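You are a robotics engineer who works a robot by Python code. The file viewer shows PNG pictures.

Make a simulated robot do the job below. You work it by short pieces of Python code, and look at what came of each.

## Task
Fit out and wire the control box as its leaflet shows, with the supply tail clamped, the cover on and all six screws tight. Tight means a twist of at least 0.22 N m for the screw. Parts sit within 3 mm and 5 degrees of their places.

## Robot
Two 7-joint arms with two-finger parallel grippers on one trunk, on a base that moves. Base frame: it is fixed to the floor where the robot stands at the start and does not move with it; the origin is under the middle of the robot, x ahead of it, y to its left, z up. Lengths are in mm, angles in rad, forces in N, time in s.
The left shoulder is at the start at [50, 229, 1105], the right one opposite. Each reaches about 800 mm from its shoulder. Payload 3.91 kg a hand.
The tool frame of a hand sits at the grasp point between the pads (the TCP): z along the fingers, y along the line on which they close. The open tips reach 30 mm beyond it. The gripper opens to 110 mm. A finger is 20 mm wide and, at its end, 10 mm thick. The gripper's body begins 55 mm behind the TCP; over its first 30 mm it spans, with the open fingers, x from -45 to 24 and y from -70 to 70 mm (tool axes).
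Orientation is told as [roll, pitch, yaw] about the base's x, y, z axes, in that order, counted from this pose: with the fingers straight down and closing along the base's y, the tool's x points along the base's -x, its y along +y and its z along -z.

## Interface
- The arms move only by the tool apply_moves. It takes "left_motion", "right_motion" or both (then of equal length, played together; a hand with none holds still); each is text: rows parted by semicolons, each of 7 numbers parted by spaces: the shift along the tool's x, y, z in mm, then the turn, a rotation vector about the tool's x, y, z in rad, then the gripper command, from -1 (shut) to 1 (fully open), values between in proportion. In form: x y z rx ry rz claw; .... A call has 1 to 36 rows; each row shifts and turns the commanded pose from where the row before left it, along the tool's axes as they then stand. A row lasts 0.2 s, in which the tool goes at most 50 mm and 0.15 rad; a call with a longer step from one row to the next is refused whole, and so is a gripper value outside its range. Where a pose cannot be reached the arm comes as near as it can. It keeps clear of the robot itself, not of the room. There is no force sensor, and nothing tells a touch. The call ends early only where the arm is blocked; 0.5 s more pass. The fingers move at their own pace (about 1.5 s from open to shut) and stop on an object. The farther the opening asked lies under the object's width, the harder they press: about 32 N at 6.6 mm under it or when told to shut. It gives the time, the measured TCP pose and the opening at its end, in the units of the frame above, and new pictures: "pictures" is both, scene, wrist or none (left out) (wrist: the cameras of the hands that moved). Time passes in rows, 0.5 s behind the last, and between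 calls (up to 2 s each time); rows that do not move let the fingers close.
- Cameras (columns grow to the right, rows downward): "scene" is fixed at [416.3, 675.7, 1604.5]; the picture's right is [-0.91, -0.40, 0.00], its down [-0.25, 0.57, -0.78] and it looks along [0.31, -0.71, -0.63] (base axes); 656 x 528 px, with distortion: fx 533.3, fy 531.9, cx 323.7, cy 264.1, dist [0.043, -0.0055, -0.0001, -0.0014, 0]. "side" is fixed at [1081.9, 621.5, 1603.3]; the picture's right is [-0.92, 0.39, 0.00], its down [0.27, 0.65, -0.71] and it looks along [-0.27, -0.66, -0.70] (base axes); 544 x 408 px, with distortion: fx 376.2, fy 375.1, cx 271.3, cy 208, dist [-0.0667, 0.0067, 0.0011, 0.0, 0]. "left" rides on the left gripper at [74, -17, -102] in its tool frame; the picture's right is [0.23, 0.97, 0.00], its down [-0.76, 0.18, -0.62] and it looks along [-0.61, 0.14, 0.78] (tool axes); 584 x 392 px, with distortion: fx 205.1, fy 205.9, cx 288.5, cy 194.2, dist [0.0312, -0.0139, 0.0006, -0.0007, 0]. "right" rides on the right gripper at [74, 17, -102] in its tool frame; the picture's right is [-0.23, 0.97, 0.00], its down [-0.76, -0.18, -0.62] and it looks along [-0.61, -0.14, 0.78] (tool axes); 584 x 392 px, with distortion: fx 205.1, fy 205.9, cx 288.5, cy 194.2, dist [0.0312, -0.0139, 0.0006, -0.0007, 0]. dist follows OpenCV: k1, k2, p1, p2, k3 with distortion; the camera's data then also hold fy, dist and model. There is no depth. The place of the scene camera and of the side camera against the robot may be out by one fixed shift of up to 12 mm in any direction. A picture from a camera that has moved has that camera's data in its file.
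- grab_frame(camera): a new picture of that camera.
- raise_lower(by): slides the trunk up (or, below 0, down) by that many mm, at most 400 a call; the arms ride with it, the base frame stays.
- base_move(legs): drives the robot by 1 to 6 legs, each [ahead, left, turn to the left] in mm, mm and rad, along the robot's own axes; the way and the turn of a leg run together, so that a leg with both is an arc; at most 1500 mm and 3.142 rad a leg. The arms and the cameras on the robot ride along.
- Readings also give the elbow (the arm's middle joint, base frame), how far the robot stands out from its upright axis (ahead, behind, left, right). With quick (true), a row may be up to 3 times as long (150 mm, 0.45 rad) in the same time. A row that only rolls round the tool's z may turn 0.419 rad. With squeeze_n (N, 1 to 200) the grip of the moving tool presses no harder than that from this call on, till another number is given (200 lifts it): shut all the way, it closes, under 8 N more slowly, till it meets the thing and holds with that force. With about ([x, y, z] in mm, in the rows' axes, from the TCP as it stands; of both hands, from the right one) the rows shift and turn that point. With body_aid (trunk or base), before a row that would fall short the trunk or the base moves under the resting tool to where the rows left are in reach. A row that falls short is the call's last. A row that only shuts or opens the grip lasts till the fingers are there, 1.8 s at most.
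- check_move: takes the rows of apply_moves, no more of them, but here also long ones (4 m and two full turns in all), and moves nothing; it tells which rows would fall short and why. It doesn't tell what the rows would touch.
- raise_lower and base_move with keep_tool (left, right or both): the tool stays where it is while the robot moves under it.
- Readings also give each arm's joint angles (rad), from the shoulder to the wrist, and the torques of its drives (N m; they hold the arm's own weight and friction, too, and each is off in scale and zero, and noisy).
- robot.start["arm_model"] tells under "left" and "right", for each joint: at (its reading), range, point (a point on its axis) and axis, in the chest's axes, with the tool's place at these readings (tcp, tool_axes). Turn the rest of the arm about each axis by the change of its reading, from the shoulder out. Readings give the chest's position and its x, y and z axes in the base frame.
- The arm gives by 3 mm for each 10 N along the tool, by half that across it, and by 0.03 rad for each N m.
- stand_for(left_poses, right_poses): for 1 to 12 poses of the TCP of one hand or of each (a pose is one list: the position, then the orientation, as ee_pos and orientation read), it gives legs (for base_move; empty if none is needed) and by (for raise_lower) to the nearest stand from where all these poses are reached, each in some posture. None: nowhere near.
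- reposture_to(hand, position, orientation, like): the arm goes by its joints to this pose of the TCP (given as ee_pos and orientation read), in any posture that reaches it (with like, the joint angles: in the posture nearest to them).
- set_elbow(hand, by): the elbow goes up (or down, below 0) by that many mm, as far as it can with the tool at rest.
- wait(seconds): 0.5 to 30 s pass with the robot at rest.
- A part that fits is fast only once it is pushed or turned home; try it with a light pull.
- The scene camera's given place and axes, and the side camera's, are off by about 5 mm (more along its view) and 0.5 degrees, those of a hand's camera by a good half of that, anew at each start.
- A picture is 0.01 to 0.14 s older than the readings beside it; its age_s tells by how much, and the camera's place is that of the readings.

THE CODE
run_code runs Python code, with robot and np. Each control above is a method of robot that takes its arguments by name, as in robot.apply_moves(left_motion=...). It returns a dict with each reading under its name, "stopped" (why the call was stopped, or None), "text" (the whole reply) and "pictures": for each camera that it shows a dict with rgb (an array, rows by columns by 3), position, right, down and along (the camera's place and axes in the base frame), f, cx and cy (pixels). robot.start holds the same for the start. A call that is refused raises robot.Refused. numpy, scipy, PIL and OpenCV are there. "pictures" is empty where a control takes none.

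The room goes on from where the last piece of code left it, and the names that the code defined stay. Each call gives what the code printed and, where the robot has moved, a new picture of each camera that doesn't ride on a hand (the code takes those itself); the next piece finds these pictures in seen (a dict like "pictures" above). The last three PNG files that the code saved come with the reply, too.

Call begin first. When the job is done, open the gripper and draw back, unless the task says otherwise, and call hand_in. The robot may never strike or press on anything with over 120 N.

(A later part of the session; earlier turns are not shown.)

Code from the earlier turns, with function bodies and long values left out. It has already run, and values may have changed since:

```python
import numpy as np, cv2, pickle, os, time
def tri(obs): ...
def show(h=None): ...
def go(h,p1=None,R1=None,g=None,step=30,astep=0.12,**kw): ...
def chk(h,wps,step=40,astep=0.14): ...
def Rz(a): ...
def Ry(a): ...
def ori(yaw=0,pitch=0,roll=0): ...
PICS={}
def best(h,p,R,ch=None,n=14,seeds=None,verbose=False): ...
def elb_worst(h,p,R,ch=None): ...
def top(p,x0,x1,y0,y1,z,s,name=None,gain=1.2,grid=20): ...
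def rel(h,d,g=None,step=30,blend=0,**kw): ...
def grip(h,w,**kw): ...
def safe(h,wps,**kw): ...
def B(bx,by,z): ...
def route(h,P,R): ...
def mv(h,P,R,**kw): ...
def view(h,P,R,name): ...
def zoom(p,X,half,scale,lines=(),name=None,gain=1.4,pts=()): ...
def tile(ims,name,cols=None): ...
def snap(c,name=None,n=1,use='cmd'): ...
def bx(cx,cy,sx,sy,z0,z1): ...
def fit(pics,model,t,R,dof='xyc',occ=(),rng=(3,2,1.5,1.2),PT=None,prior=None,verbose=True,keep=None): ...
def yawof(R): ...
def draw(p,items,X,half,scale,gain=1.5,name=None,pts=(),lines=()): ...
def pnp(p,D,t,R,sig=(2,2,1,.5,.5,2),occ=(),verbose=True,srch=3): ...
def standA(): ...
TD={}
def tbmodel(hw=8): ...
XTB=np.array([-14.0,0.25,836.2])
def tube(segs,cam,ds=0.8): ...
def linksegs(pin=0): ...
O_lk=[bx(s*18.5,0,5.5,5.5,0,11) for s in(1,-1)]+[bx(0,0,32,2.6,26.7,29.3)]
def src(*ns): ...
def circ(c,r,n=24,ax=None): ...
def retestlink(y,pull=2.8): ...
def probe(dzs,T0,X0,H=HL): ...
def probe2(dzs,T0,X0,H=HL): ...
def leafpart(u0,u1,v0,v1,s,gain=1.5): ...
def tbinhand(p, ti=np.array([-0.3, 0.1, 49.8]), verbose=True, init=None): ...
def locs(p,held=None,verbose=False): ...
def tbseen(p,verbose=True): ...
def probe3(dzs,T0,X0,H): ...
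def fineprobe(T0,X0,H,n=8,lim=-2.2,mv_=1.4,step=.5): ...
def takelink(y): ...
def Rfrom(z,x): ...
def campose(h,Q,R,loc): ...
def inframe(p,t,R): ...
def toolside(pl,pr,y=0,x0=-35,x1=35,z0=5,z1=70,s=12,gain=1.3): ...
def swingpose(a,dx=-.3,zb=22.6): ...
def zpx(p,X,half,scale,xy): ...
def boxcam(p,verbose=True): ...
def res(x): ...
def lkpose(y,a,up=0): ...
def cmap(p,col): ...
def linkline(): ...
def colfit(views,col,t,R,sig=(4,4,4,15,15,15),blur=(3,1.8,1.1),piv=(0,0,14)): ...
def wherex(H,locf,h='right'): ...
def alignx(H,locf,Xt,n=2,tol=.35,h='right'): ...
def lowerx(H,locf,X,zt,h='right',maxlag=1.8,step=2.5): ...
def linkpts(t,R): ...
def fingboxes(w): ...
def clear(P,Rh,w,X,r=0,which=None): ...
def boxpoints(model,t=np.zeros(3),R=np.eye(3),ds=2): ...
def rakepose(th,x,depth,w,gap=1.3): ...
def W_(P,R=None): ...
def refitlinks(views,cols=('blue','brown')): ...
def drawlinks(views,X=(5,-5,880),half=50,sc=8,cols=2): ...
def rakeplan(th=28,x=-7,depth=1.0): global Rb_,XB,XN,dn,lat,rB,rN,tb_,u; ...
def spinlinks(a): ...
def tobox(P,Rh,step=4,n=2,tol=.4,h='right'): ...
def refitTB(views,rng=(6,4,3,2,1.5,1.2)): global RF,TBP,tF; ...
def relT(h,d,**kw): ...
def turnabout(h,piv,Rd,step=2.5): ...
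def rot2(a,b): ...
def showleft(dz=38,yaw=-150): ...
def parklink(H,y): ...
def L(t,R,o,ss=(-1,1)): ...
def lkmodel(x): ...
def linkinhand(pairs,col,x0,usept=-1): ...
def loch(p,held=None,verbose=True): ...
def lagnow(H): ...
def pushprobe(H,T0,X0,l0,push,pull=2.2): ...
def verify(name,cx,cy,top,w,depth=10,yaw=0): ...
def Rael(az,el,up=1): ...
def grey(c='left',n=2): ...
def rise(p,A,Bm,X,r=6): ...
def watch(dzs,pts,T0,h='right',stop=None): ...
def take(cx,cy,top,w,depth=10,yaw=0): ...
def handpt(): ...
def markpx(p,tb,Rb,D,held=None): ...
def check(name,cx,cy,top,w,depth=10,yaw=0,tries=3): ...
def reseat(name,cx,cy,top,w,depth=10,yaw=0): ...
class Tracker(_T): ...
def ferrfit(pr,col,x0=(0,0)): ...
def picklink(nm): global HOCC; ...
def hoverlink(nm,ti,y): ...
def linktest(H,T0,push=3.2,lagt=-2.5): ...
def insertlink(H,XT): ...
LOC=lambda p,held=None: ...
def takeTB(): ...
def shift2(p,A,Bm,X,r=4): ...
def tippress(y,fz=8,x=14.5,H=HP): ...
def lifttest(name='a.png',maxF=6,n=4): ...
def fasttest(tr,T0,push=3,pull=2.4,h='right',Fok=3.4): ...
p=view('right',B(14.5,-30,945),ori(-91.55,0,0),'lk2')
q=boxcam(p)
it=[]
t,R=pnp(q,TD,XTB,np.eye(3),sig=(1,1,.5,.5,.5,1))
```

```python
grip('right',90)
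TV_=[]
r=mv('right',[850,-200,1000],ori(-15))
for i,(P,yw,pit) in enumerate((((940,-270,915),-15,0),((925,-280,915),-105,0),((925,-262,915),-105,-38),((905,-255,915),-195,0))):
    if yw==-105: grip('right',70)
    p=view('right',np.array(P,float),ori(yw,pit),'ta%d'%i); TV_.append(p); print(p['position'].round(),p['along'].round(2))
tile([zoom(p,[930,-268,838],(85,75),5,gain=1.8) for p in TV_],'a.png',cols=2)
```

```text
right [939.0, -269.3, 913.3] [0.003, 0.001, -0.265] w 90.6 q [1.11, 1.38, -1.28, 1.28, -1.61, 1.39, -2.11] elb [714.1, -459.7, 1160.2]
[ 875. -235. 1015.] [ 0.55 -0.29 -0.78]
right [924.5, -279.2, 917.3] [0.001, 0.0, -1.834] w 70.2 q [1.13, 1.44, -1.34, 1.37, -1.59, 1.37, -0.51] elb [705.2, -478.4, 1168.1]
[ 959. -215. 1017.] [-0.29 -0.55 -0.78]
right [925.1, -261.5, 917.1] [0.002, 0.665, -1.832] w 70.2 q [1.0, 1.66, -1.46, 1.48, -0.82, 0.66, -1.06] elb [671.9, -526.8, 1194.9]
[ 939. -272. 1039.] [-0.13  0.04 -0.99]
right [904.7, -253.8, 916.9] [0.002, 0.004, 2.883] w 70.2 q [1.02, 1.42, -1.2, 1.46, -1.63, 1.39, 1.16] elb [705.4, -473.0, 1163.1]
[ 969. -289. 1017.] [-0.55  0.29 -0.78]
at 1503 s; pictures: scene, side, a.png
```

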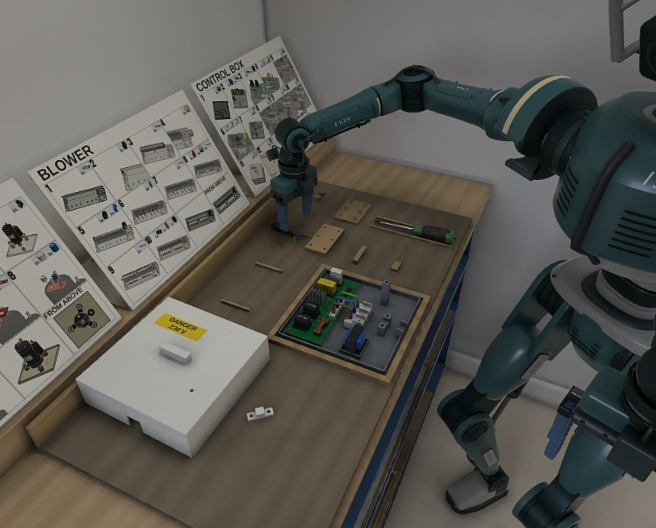

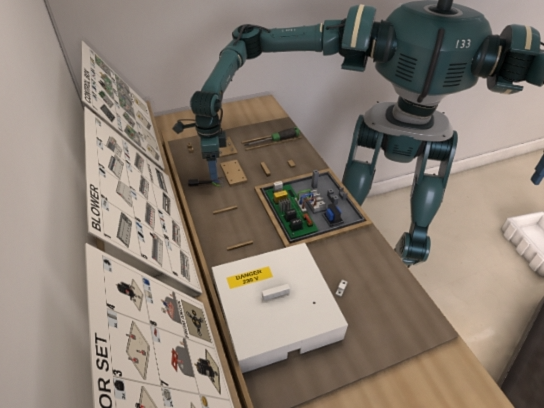

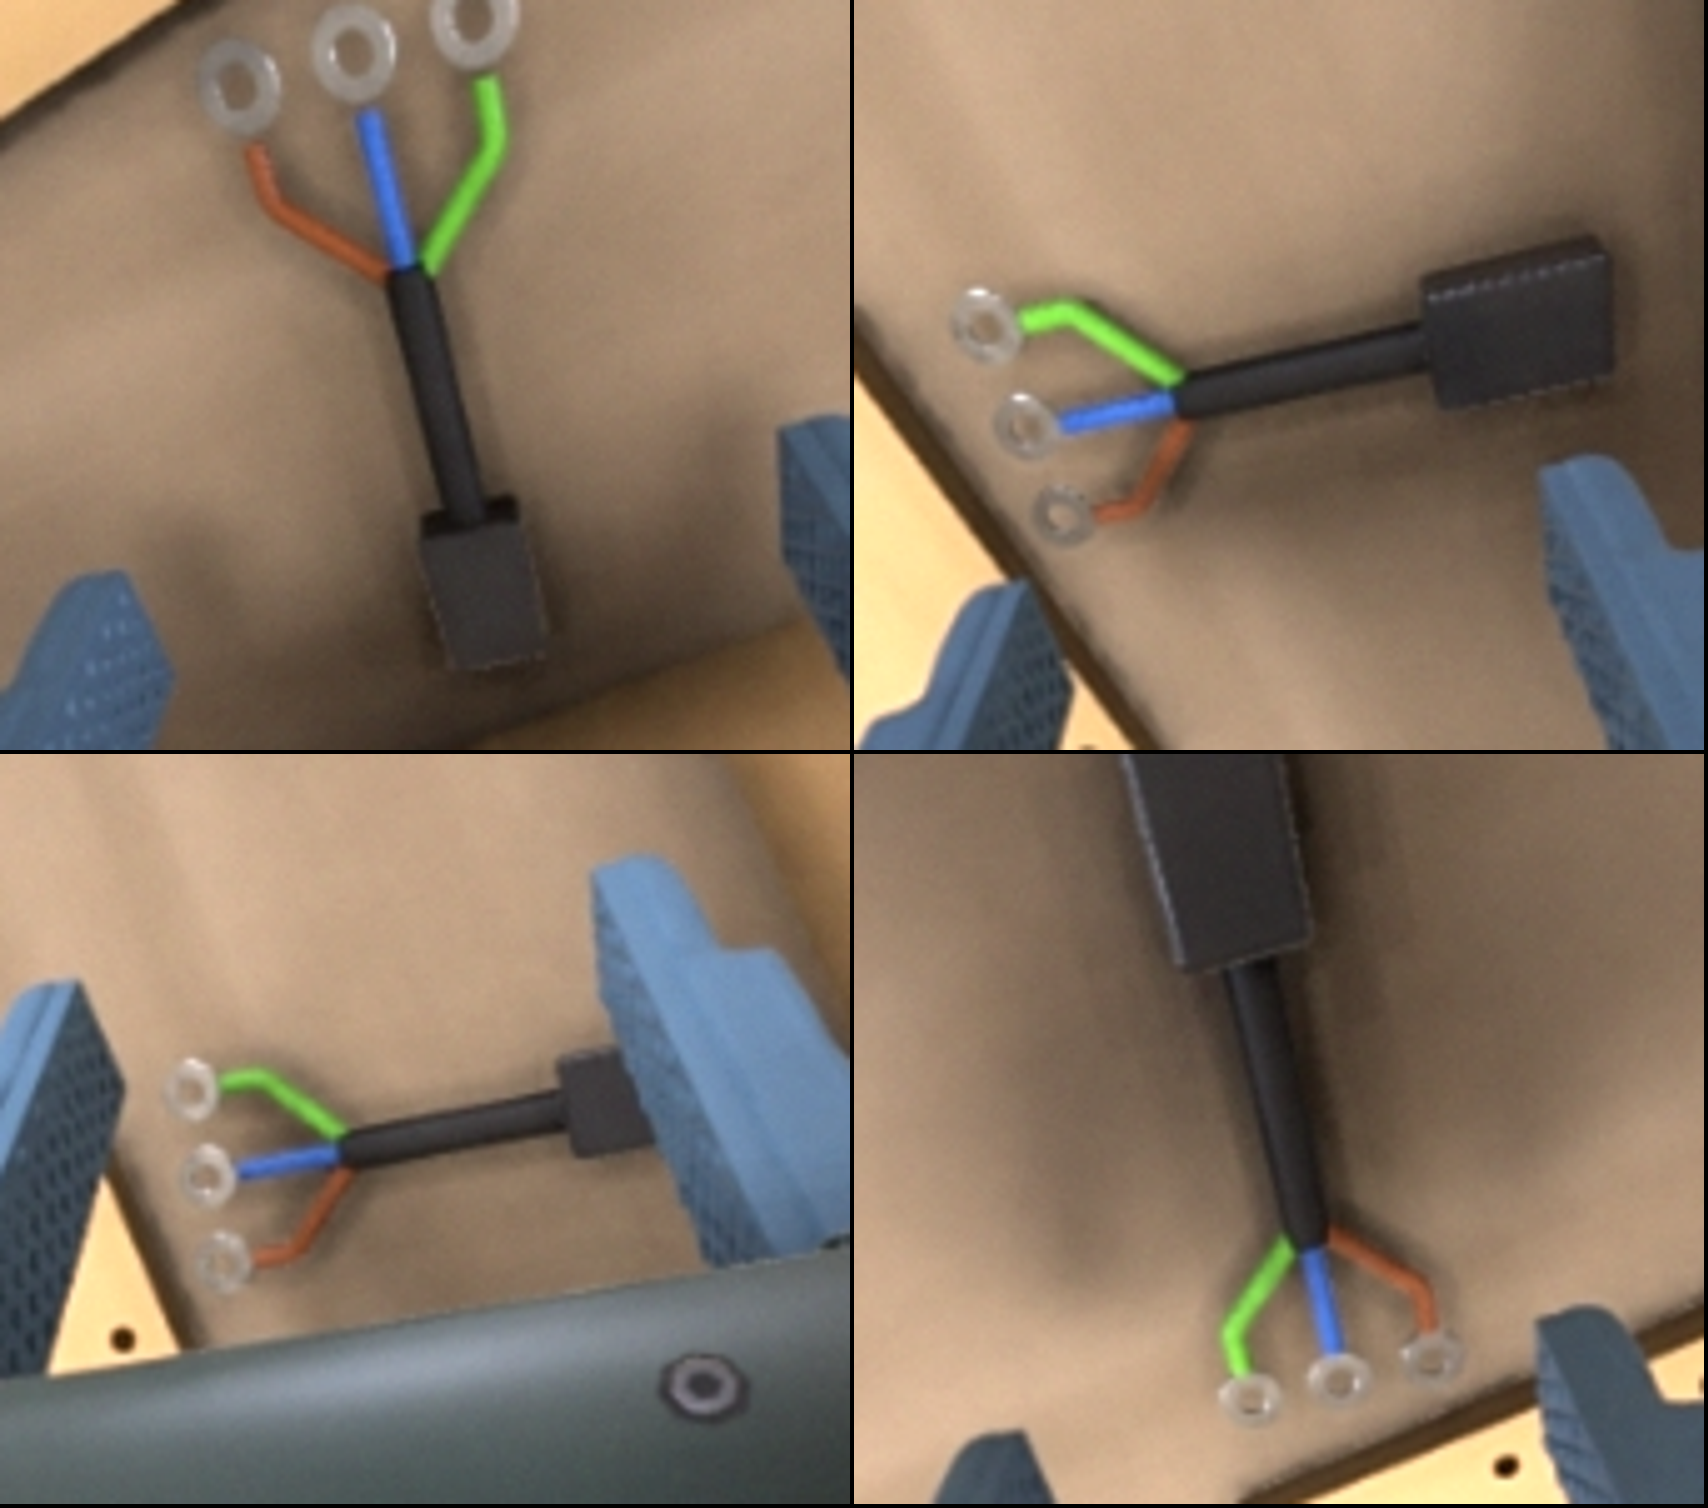

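```python
import inspect
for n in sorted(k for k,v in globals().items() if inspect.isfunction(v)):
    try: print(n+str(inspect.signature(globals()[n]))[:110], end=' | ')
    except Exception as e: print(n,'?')
print()
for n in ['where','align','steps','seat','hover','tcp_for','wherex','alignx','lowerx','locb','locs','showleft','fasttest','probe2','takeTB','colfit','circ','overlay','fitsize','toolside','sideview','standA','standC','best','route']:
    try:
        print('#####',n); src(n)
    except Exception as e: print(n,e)
tile([zoom(p,[930,-268,838],(85,75),5) for p in TV_],2,'a.png')
```

```text
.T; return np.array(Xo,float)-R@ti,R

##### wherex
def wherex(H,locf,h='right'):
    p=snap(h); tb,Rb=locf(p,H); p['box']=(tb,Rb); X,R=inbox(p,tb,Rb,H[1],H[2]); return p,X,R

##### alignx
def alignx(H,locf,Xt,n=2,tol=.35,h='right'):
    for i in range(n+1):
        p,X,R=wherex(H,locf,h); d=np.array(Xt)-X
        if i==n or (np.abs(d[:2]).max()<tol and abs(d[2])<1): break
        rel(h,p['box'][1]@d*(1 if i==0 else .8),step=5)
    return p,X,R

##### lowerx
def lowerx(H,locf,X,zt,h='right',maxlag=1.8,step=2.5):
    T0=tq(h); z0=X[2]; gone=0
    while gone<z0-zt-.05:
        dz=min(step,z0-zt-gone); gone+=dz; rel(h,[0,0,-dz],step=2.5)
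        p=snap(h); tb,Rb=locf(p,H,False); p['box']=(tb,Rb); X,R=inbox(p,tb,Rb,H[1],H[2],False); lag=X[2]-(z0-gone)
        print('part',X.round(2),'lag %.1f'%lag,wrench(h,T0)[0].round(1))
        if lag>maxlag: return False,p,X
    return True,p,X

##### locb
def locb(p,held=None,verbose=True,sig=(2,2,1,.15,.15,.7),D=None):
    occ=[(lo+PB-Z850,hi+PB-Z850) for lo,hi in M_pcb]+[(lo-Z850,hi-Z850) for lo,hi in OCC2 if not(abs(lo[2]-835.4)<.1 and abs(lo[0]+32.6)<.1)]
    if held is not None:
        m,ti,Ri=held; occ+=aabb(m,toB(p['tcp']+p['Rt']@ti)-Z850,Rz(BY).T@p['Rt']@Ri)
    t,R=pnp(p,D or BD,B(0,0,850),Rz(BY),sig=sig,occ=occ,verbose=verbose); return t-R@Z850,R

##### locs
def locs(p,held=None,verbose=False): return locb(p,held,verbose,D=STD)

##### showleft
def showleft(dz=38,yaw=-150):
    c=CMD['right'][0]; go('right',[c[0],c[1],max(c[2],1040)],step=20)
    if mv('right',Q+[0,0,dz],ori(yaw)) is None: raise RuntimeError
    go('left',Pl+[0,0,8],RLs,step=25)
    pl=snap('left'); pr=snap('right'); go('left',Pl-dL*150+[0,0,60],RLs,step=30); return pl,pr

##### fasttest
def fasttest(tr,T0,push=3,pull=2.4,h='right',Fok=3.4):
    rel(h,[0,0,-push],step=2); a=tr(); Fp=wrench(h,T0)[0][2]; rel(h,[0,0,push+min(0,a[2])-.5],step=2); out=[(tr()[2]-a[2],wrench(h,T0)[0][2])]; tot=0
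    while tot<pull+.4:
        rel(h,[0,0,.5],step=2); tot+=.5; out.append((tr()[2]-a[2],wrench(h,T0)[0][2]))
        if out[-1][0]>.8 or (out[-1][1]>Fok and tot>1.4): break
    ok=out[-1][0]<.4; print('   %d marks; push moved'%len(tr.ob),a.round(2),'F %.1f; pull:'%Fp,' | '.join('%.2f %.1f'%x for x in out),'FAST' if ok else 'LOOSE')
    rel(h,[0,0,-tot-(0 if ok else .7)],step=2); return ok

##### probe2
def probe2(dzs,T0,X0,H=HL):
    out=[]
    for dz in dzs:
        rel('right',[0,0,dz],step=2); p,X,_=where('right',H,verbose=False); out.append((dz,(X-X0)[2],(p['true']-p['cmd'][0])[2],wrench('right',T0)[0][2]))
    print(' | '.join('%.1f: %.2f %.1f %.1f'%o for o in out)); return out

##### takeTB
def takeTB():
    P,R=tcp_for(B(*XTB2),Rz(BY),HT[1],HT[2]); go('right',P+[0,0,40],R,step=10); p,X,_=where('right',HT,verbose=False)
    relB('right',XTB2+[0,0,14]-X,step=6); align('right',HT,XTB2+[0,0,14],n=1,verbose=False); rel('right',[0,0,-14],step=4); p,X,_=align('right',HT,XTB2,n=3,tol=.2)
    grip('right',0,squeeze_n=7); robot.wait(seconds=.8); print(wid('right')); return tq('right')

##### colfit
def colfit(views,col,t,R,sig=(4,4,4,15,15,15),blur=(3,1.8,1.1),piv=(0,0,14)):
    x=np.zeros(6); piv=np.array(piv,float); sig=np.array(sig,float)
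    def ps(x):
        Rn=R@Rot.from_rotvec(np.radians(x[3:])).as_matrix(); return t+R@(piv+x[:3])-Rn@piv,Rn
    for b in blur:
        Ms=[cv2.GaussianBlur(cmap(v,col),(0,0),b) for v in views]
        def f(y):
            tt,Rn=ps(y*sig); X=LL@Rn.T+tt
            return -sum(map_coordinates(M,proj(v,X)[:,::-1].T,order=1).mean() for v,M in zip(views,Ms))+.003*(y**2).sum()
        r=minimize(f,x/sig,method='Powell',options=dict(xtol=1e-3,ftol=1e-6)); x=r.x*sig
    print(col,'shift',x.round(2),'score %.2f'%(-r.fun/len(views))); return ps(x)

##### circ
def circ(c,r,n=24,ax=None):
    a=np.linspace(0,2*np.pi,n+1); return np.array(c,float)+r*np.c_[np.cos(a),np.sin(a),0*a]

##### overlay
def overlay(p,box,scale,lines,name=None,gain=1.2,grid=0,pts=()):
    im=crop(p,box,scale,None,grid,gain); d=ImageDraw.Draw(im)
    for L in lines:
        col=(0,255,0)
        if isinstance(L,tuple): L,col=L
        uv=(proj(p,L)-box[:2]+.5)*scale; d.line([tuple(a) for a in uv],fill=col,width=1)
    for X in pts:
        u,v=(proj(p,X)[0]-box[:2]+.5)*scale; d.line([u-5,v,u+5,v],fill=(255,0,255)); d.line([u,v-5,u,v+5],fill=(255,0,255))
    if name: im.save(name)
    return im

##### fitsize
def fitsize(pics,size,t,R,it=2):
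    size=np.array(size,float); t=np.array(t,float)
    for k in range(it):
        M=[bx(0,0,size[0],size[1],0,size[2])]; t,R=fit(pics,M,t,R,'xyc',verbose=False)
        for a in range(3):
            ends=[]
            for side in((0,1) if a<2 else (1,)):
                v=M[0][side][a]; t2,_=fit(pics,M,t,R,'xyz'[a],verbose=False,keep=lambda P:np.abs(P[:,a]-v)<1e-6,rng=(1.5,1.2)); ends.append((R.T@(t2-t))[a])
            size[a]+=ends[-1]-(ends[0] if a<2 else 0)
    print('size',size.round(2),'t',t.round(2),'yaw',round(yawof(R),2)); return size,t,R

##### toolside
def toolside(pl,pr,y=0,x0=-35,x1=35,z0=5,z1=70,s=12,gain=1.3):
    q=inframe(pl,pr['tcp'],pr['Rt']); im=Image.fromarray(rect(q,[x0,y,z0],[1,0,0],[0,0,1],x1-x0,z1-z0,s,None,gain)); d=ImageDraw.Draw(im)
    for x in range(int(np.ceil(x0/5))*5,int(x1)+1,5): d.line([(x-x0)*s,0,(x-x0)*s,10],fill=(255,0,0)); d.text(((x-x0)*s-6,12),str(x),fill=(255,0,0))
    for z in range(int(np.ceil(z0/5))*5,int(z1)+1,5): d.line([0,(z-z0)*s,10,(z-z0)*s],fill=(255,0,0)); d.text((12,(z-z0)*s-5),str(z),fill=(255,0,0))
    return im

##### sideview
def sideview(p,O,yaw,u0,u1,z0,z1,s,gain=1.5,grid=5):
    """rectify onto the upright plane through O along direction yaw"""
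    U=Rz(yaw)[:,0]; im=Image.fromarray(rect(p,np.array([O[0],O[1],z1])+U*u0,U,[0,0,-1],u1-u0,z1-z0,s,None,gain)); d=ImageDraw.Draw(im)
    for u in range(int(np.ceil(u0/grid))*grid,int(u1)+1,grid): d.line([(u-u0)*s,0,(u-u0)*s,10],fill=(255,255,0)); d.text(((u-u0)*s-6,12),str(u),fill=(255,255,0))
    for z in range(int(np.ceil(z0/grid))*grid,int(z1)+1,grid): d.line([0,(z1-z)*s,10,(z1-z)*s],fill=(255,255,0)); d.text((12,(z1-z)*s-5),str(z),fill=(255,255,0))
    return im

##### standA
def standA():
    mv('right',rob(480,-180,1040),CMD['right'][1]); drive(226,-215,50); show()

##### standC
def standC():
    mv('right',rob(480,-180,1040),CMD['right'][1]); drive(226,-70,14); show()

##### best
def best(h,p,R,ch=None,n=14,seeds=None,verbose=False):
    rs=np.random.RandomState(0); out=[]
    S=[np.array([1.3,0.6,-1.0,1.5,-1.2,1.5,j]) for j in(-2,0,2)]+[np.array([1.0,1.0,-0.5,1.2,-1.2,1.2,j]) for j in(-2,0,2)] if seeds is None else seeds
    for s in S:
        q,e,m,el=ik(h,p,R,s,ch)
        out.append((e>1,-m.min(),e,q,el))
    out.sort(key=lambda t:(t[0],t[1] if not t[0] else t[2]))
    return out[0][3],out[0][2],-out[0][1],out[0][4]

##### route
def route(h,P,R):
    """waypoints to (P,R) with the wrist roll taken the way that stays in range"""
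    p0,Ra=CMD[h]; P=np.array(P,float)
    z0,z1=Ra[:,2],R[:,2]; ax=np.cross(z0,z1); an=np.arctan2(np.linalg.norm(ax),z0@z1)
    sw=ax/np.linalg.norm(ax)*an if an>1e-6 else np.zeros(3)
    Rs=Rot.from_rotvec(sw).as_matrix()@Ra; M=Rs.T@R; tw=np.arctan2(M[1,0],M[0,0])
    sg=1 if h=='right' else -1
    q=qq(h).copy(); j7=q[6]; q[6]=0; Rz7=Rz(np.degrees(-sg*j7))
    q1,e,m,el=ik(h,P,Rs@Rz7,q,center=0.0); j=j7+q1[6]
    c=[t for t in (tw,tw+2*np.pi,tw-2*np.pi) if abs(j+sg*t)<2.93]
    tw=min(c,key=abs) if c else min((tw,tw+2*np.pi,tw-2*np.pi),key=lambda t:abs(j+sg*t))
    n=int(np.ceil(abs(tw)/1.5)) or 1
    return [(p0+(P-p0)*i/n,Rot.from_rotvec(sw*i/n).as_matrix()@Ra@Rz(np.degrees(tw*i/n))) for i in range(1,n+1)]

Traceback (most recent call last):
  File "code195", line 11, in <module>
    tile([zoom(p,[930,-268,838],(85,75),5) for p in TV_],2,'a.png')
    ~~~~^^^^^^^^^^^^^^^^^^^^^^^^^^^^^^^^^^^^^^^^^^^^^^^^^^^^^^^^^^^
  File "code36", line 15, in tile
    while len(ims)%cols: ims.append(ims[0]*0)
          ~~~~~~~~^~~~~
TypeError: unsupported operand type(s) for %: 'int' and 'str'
at 1503 s; pictures: none, as the robot has not moved
```

```python
names=['ori','go','gos','safe','chk','rel','grip','spin','snap','toolcam','fit','tile','tri','onz','proj','zpx','top','topo','rect','crop','bx','blob','blobo','pnp','draw','Rael','Rfrom','campose','drive','trunk','rob','show','pose','where','align','steps','seat','hover','tcp_for','inbox','cyl','edges','wire','ik','fk','yawof','aabb','g_of','rot2','boxpoints','camR']
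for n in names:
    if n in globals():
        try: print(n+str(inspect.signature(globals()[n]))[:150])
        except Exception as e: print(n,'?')
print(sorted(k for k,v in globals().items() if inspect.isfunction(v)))
tile([zoom(p,[930,-268,838],(85,75),5) for p in TV_],'a.png',2)
```

```text
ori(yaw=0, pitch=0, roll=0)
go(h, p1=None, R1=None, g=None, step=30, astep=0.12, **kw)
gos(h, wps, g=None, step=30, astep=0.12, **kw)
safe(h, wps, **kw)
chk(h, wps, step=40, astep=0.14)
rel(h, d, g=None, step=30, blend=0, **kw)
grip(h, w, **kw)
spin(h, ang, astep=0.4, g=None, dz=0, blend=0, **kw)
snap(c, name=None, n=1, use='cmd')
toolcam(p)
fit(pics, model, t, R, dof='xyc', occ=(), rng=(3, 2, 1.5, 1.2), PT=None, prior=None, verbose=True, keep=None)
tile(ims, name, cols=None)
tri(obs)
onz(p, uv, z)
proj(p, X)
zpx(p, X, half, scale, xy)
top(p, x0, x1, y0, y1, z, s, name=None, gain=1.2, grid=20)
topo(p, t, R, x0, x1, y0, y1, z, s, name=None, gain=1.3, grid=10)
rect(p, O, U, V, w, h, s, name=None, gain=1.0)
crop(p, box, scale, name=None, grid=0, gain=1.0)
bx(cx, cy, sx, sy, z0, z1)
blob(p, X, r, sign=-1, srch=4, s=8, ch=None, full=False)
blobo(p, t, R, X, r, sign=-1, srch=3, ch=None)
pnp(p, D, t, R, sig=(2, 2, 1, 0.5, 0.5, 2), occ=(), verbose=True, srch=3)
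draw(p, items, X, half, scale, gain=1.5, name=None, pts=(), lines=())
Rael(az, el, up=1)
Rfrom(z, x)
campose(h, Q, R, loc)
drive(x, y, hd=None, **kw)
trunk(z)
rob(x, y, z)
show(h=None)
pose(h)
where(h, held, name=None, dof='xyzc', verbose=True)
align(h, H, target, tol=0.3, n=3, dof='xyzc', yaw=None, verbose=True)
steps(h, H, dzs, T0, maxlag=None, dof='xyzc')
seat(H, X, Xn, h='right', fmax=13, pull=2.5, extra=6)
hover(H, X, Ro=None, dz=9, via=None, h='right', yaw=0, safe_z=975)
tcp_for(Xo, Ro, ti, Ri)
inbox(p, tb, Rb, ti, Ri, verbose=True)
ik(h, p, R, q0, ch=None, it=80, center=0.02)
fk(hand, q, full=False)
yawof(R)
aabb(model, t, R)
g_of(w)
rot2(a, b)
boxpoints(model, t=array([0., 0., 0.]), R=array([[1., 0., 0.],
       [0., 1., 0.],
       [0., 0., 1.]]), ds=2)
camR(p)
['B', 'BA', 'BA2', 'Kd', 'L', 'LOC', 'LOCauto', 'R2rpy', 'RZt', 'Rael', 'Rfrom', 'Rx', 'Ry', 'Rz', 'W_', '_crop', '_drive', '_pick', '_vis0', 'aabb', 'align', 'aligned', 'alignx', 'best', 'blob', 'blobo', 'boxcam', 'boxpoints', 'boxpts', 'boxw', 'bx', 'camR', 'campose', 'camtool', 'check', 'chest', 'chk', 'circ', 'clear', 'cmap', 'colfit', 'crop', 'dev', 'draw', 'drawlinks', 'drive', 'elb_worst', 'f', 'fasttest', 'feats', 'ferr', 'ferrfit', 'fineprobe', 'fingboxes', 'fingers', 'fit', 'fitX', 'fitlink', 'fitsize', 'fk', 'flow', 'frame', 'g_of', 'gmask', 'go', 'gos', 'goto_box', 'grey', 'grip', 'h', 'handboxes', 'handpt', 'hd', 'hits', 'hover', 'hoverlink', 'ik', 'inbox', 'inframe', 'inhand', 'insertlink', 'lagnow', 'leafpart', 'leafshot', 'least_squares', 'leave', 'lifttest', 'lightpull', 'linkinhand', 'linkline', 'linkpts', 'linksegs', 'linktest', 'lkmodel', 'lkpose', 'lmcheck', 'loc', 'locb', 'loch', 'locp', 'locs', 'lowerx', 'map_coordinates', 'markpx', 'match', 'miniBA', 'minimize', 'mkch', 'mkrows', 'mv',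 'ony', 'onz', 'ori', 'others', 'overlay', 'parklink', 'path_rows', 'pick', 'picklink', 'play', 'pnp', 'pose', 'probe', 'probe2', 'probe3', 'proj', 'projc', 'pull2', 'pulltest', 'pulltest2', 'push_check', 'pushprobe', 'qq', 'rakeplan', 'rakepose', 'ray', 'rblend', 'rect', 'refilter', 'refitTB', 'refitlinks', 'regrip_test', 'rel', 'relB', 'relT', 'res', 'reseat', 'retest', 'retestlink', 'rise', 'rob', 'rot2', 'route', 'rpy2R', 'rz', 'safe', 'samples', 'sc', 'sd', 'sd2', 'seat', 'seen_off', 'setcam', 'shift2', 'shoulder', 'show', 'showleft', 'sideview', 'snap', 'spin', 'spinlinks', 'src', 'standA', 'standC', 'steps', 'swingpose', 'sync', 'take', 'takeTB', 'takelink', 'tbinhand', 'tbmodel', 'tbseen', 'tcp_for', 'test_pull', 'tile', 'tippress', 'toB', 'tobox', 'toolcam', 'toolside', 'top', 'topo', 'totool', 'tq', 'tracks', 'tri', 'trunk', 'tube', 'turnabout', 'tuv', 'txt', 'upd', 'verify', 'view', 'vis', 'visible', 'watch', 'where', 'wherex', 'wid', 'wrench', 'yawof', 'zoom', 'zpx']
at 1503 s; pictures: a.png
```

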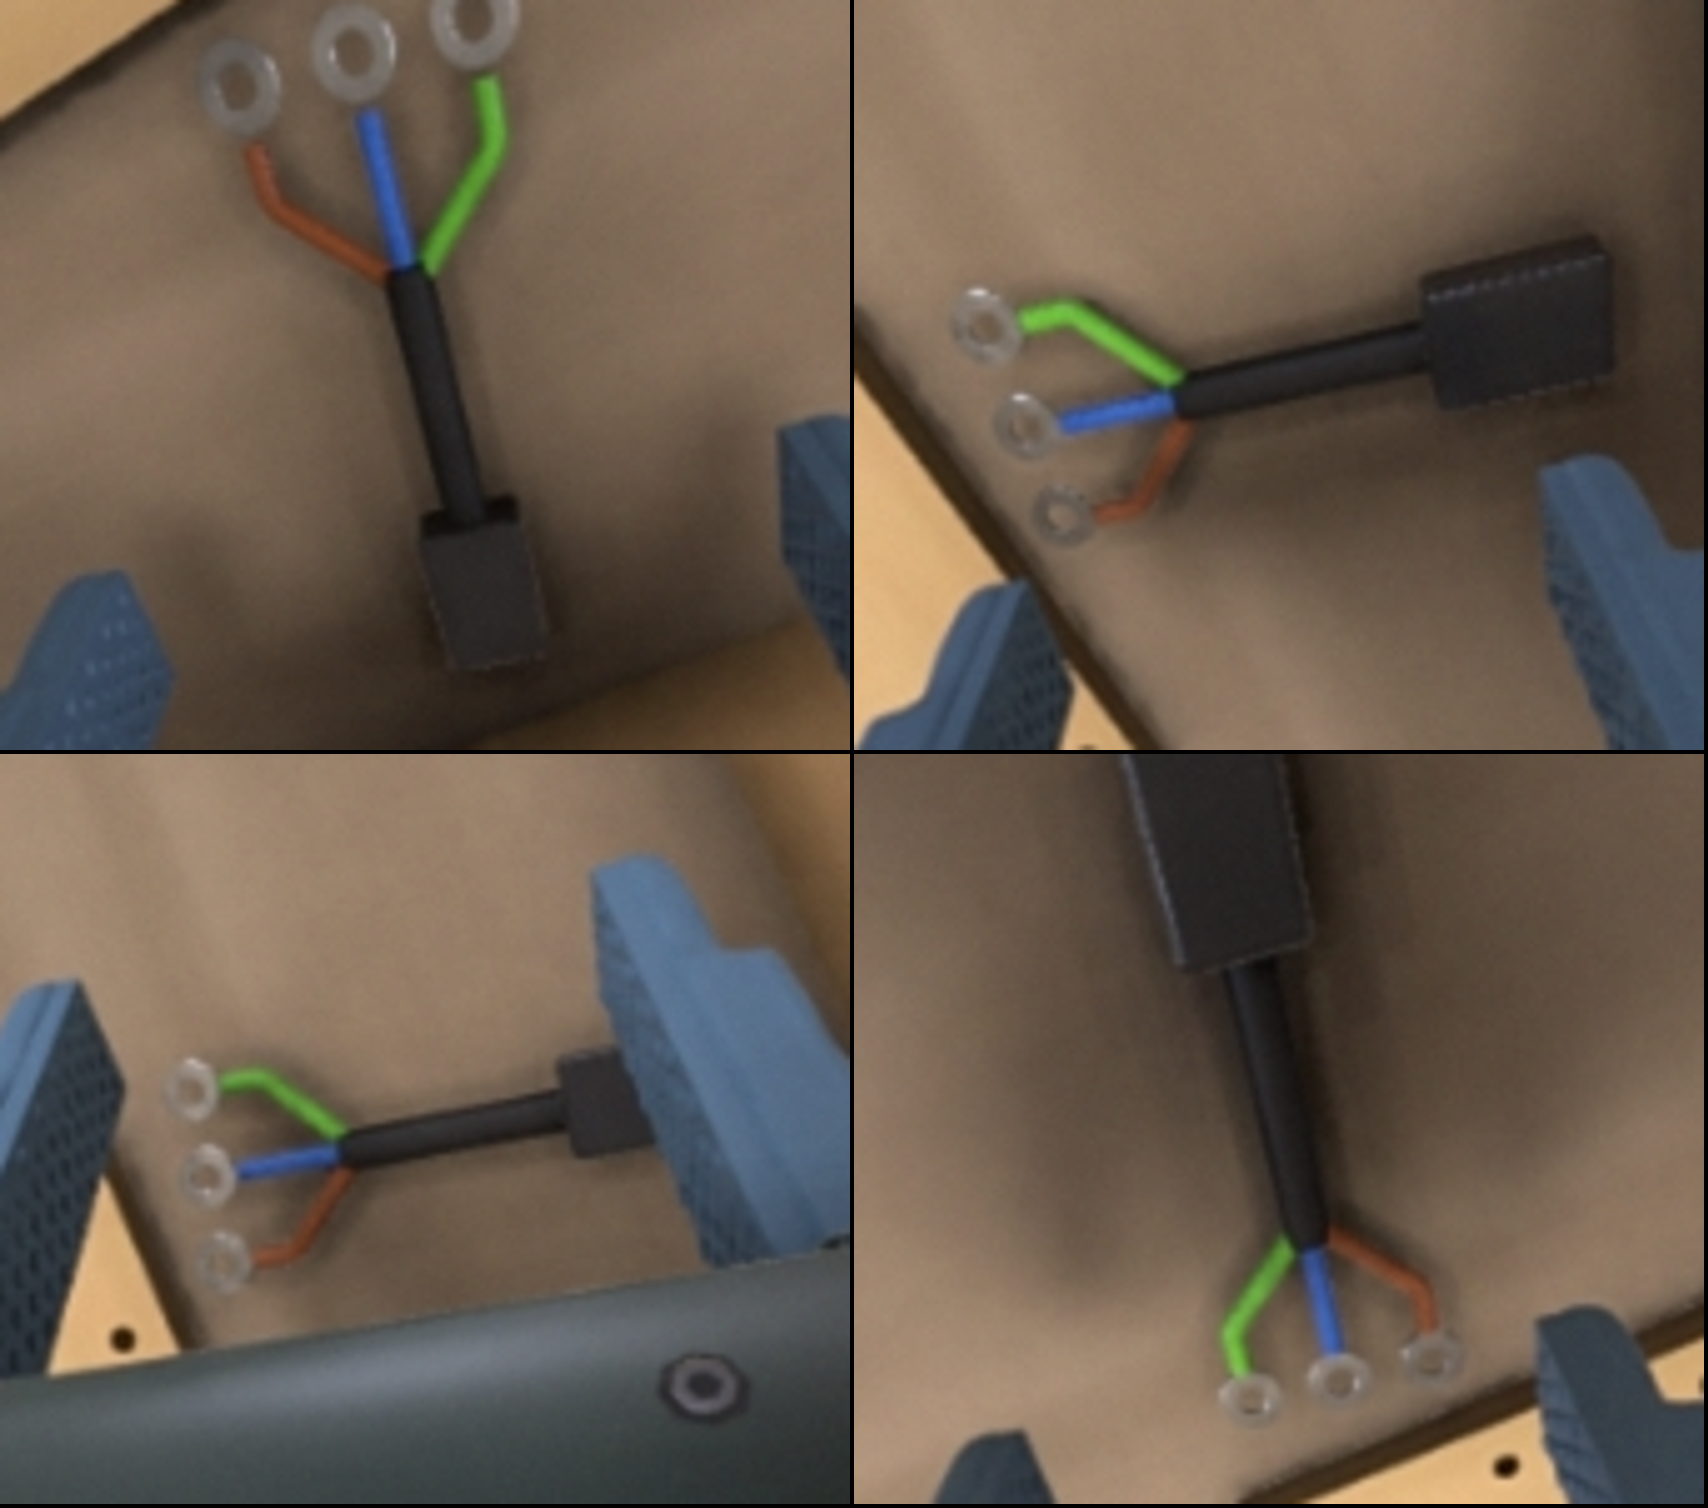

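```python
def Z(i,xy): return (TV_[i],zpx(TV_[i],[930,-268,838],(85,75),5,xy))
obs={'brown':[Z(0,(240,88)),Z(1,(210,515)),Z(2,(223,507)),Z(3,(577,603))],
'blue':[Z(0,(354,52)),Z(1,(172,426)),Z(2,(208,422)),Z(3,(484,624))],
'green':[Z(0,(475,22)),Z(1,(132,325)),Z(2,(192,335)),Z(3,(395,645))],
'ib':[Z(0,(421,538)),Z(1,(586,410)),Z(3,(457,184)),Z(2,(576,404))],
'ig':[Z(0,(520,520)),Z(1,(570,298)),Z(3,(329,216))],
'ob':[Z(0,(449,669)),Z(1,(759,373))],
'og':[Z(0,(545,654)),Z(1,(754,256))],
'fork':[Z(0,(406,272)),Z(1,(325,399)),Z(2,(345,397)),Z(3,(453,490))]}
TP={}
for k,o in obs.items():
    r=tri(o); print(k,r); TP[k]=np.array(r[0] if isinstance(r,tuple) else r)
for a,b in(('brown','blue'),('blue','green'),('ib','ig'),('ob','og'),('ib','ob'),('ig','og')): print(a,b,np.linalg.norm(TP[a]-TP[b]).round(2))
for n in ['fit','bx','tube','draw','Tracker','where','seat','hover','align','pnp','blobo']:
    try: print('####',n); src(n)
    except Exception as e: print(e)
```

```text
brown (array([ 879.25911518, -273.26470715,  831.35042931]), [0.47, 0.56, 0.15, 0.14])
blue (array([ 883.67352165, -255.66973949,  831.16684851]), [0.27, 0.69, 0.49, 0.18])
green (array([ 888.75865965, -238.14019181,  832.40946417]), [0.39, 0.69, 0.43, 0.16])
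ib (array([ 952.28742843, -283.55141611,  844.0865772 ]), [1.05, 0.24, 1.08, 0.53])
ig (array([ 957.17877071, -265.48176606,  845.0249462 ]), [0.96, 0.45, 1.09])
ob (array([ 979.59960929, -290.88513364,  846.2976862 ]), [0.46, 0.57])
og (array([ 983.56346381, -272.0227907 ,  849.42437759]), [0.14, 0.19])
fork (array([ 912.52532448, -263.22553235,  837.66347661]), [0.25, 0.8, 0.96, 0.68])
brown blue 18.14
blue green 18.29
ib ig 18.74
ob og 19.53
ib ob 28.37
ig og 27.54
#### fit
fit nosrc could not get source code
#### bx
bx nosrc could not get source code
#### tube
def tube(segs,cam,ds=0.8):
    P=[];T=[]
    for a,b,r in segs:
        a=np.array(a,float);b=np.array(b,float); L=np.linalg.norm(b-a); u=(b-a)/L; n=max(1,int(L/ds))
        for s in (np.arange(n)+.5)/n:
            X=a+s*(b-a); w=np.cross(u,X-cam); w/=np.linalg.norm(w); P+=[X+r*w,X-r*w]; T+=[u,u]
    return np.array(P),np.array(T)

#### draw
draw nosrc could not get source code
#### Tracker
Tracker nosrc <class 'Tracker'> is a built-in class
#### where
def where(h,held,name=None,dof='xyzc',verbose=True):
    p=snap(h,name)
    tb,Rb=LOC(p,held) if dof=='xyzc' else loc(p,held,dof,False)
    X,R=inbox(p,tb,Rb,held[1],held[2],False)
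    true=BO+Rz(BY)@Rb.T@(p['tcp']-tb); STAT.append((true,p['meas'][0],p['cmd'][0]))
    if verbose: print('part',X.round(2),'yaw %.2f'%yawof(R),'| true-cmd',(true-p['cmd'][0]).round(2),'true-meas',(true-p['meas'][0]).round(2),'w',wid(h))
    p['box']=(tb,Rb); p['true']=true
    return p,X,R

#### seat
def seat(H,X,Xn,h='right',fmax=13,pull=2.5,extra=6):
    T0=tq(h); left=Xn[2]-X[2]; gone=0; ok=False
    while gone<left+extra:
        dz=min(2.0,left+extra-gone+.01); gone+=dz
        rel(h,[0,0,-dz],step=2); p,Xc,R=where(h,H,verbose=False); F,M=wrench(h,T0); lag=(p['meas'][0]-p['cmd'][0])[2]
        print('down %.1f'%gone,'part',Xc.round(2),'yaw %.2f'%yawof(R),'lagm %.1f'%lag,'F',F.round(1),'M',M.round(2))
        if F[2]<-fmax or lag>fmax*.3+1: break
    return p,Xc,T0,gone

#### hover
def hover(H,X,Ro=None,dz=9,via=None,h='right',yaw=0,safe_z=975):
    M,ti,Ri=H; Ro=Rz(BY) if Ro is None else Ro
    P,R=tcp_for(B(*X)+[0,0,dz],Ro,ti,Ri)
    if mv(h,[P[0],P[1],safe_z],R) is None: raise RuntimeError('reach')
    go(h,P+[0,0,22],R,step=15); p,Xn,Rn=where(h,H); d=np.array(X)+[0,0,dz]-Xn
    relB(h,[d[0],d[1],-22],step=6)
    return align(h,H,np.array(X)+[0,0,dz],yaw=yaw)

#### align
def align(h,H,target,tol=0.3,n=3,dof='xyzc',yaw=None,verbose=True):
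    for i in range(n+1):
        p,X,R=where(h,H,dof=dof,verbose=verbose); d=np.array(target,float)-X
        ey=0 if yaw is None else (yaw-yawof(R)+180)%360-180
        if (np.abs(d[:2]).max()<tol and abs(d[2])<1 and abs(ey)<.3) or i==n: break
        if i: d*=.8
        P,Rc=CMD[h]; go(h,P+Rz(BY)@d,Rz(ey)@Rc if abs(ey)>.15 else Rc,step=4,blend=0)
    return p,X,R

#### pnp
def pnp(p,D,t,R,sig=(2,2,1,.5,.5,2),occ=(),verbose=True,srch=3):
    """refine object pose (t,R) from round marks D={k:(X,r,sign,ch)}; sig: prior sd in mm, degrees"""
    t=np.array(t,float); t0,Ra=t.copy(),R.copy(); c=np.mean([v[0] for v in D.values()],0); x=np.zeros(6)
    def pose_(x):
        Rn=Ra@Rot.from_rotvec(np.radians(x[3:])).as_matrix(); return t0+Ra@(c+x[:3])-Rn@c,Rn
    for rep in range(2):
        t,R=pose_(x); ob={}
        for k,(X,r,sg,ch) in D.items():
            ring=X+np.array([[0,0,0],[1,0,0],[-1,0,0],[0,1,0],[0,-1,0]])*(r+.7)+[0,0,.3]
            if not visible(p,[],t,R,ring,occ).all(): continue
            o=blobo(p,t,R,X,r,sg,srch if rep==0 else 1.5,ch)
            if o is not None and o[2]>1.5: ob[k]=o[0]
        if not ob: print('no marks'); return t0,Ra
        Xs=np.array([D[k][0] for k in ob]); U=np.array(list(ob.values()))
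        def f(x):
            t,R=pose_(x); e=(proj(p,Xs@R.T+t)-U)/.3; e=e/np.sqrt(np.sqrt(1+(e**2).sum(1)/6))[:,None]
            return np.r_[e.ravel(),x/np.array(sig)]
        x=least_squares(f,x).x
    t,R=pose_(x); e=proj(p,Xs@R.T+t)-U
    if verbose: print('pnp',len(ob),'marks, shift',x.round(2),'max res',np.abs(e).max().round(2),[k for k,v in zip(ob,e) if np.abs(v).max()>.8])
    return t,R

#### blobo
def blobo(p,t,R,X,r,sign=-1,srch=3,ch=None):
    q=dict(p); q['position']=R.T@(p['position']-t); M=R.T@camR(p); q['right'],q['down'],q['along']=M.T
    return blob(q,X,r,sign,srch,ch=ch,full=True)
at 1503 s; pictures: none, as the robot has not moved
```

```python
u=TP['blue']-(TP['ib']+TP['ig']+TP['ob']+TP['og'])/4; ya=np.degrees(np.arctan2(u[1],u[0])); print(ya)
# tail frame: origin middle ring centre, x toward rings (as in the box), z up
RT0=Rz(ya)@Ry(6); tT0=(TP['blue']+TP['brown']+TP['green'])/3
M_g=[bx(-88.5,0,28,19,-6.5,7.5)]
tT,RT=fit(TV_,M_g,tT0,RT0,'xyzc'); print(tT,yawof(RT))
def taillines(t,R):
    return [(circ([0,y,0],r)@R.T+t,(255,0,255)) for y in(-18,0,18) for r in(2.75,6)]+[(np.array([[-30,0,0],[-74.5,0,0.]])@R.T+t,(255,255,0))]
try:
    tile([draw(p,[(M_g,tT,RT)],[930,-268,838],(85,75),5,lines=taillines(tT,RT)) for p in TV_],'a.png',2)
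except Exception as e: print(e)
Xg=tT+RT@[-101,0,-5+29]; Rg=RT@Rz(180)@ori(0)
print(Xg, Rg.round(2), best('right',Xg,Rg)[1:], chk('right',route('right',Xg+[0,0,40],Rg)))
```

```text
165.20383201535765
fit t [ 884.2  -257.92  825.71] n 178 / 462 res 0.36
[ 884.19552709 -257.91945332  825.71302028] 165.7735723958643
[ 979.13630495 -281.96402928  860.13840431] [[-0.96  0.25  0.1 ]
 [ 0.24  0.97 -0.03]
 [-0.1  -0.   -0.99]] (np.float64(0.0007095528360554462), np.float64(0.7925094639220174), array([ 720.22809095, -436.02836912, 1136.24871631])) every row is in reach
at 1503 s; pictures: scene, side, a.png
```

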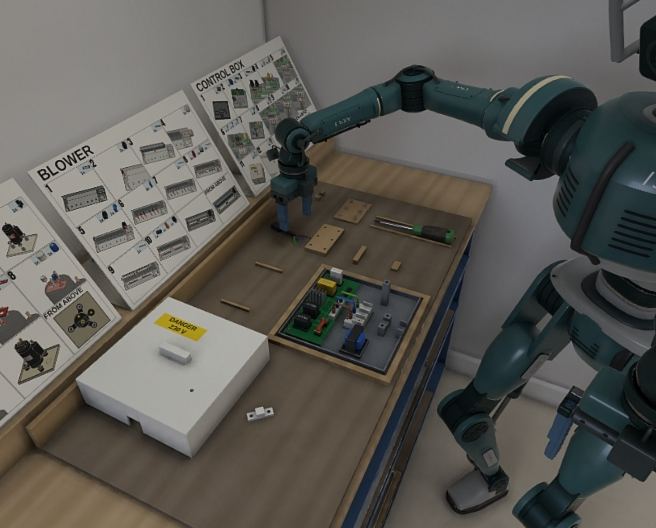

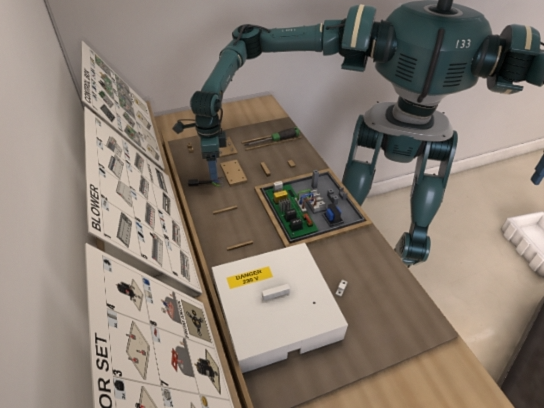

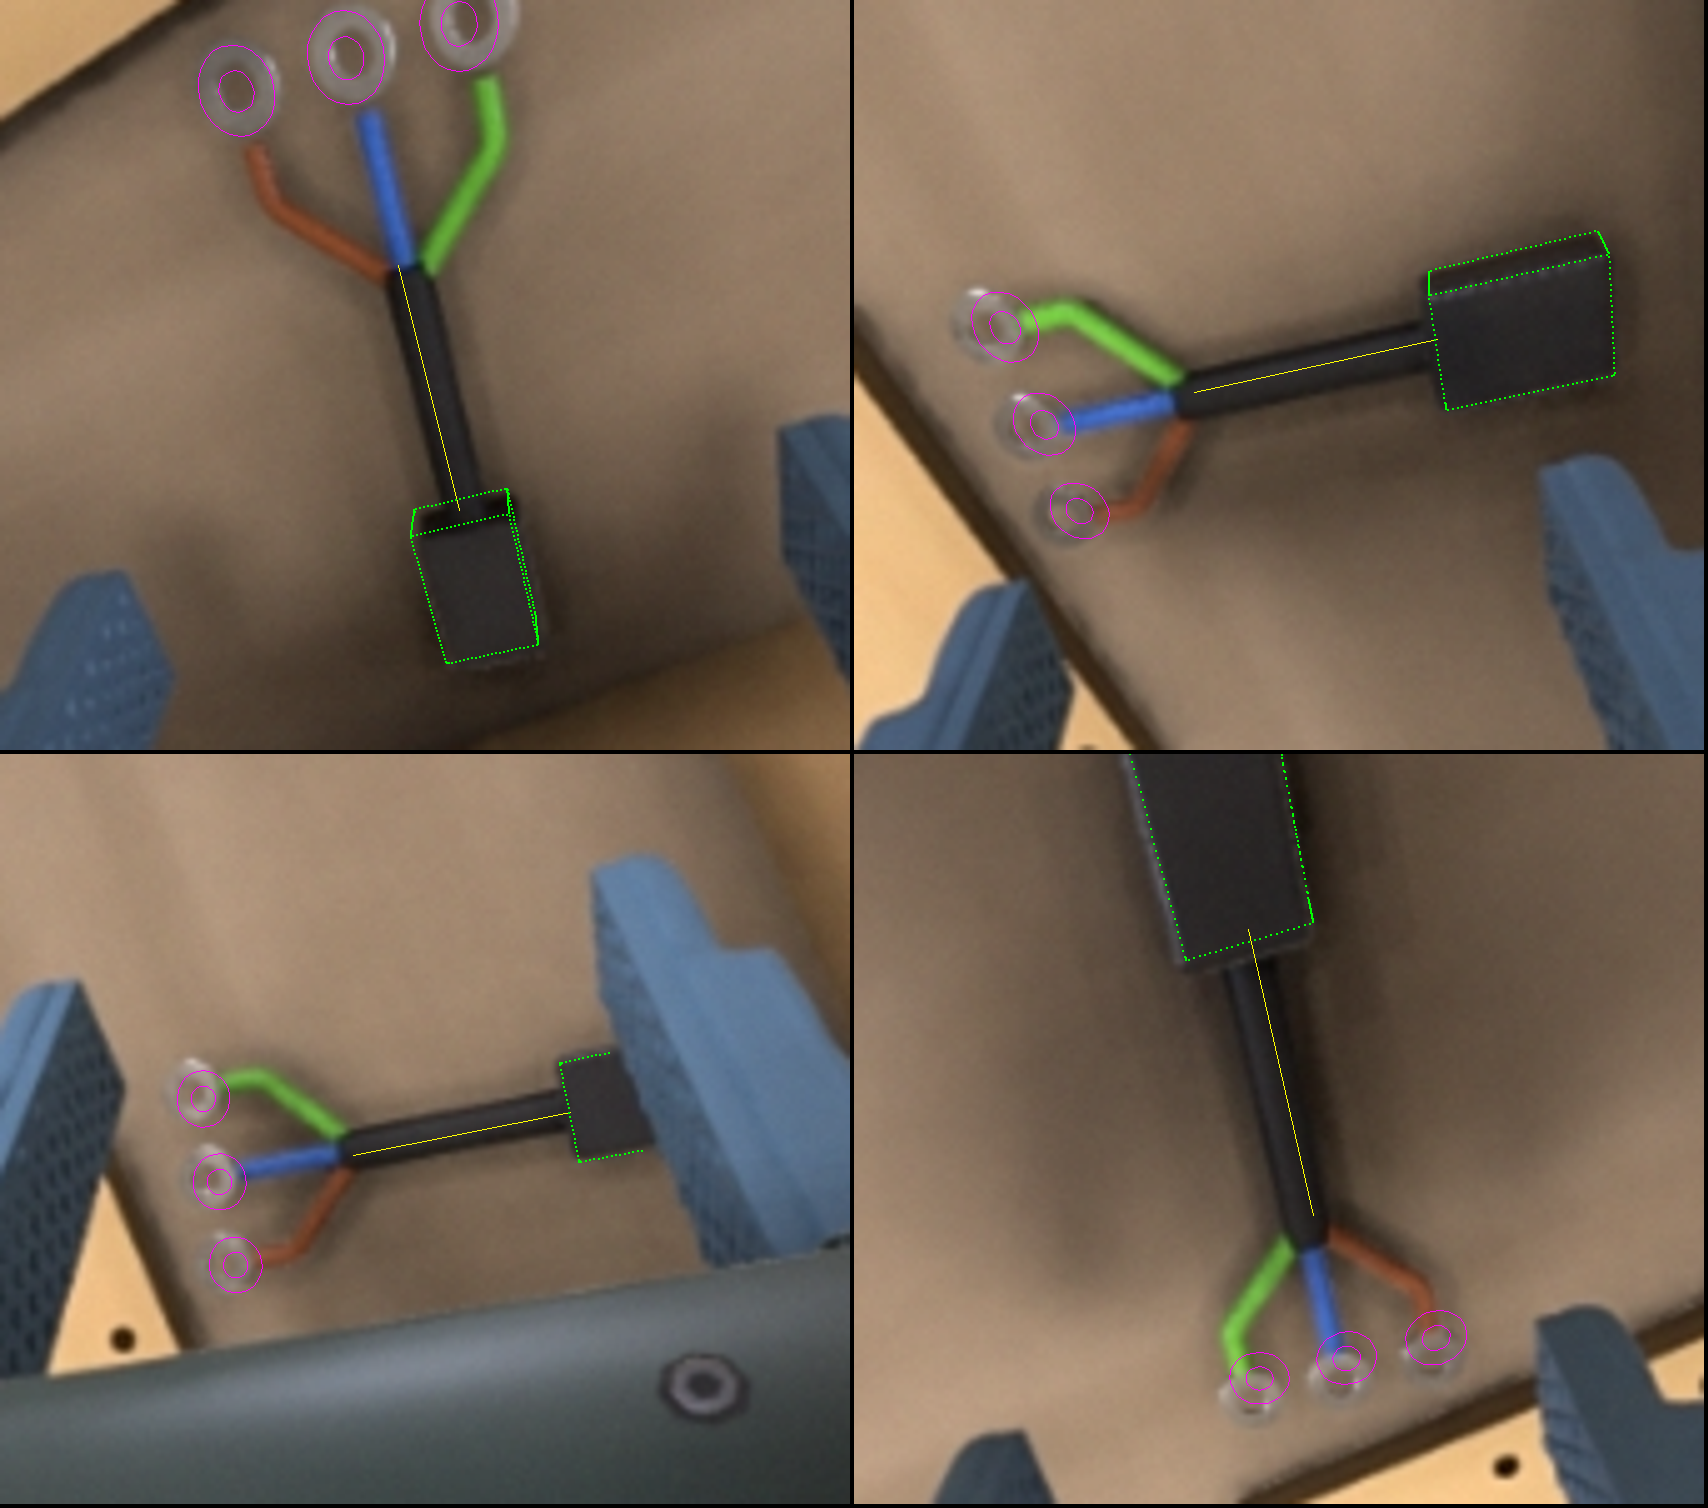

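```python
M_g=[bx(-88.5,0,28,19,-8,5.5)]
tT,RT=tT0.copy(),RT0.copy()
Xg=tT+RT@[-101.5,0,-5+29]; Rg=RT@Rz(180)@ori(0)
go('right',[905,-254,960],step=20)
mv('right',Xg+RT@[0,0,70],Rg); grip('right',40); show('right')
pa=snap('right'); go('right',Xg+RT@[0,0,30],Rg,step=10); pb=snap('right')
tile([draw(p,[(M_g,tT,RT)],tT+RT@[-70,0,0],(70,85),5,lines=taillines(tT,RT)) for p in (pa,pb)],'a.png',2)
```

```text
right [972.5, -279.7, 935.9] [0.002, -0.106, -0.253] w 40.5 q [1.17, 1.37, -1.28, 1.22, -1.7, 1.39, -2.15] elb [717.9, -455.7, 1160.6]
at 1513 s; pictures: scene, side, a.png
```

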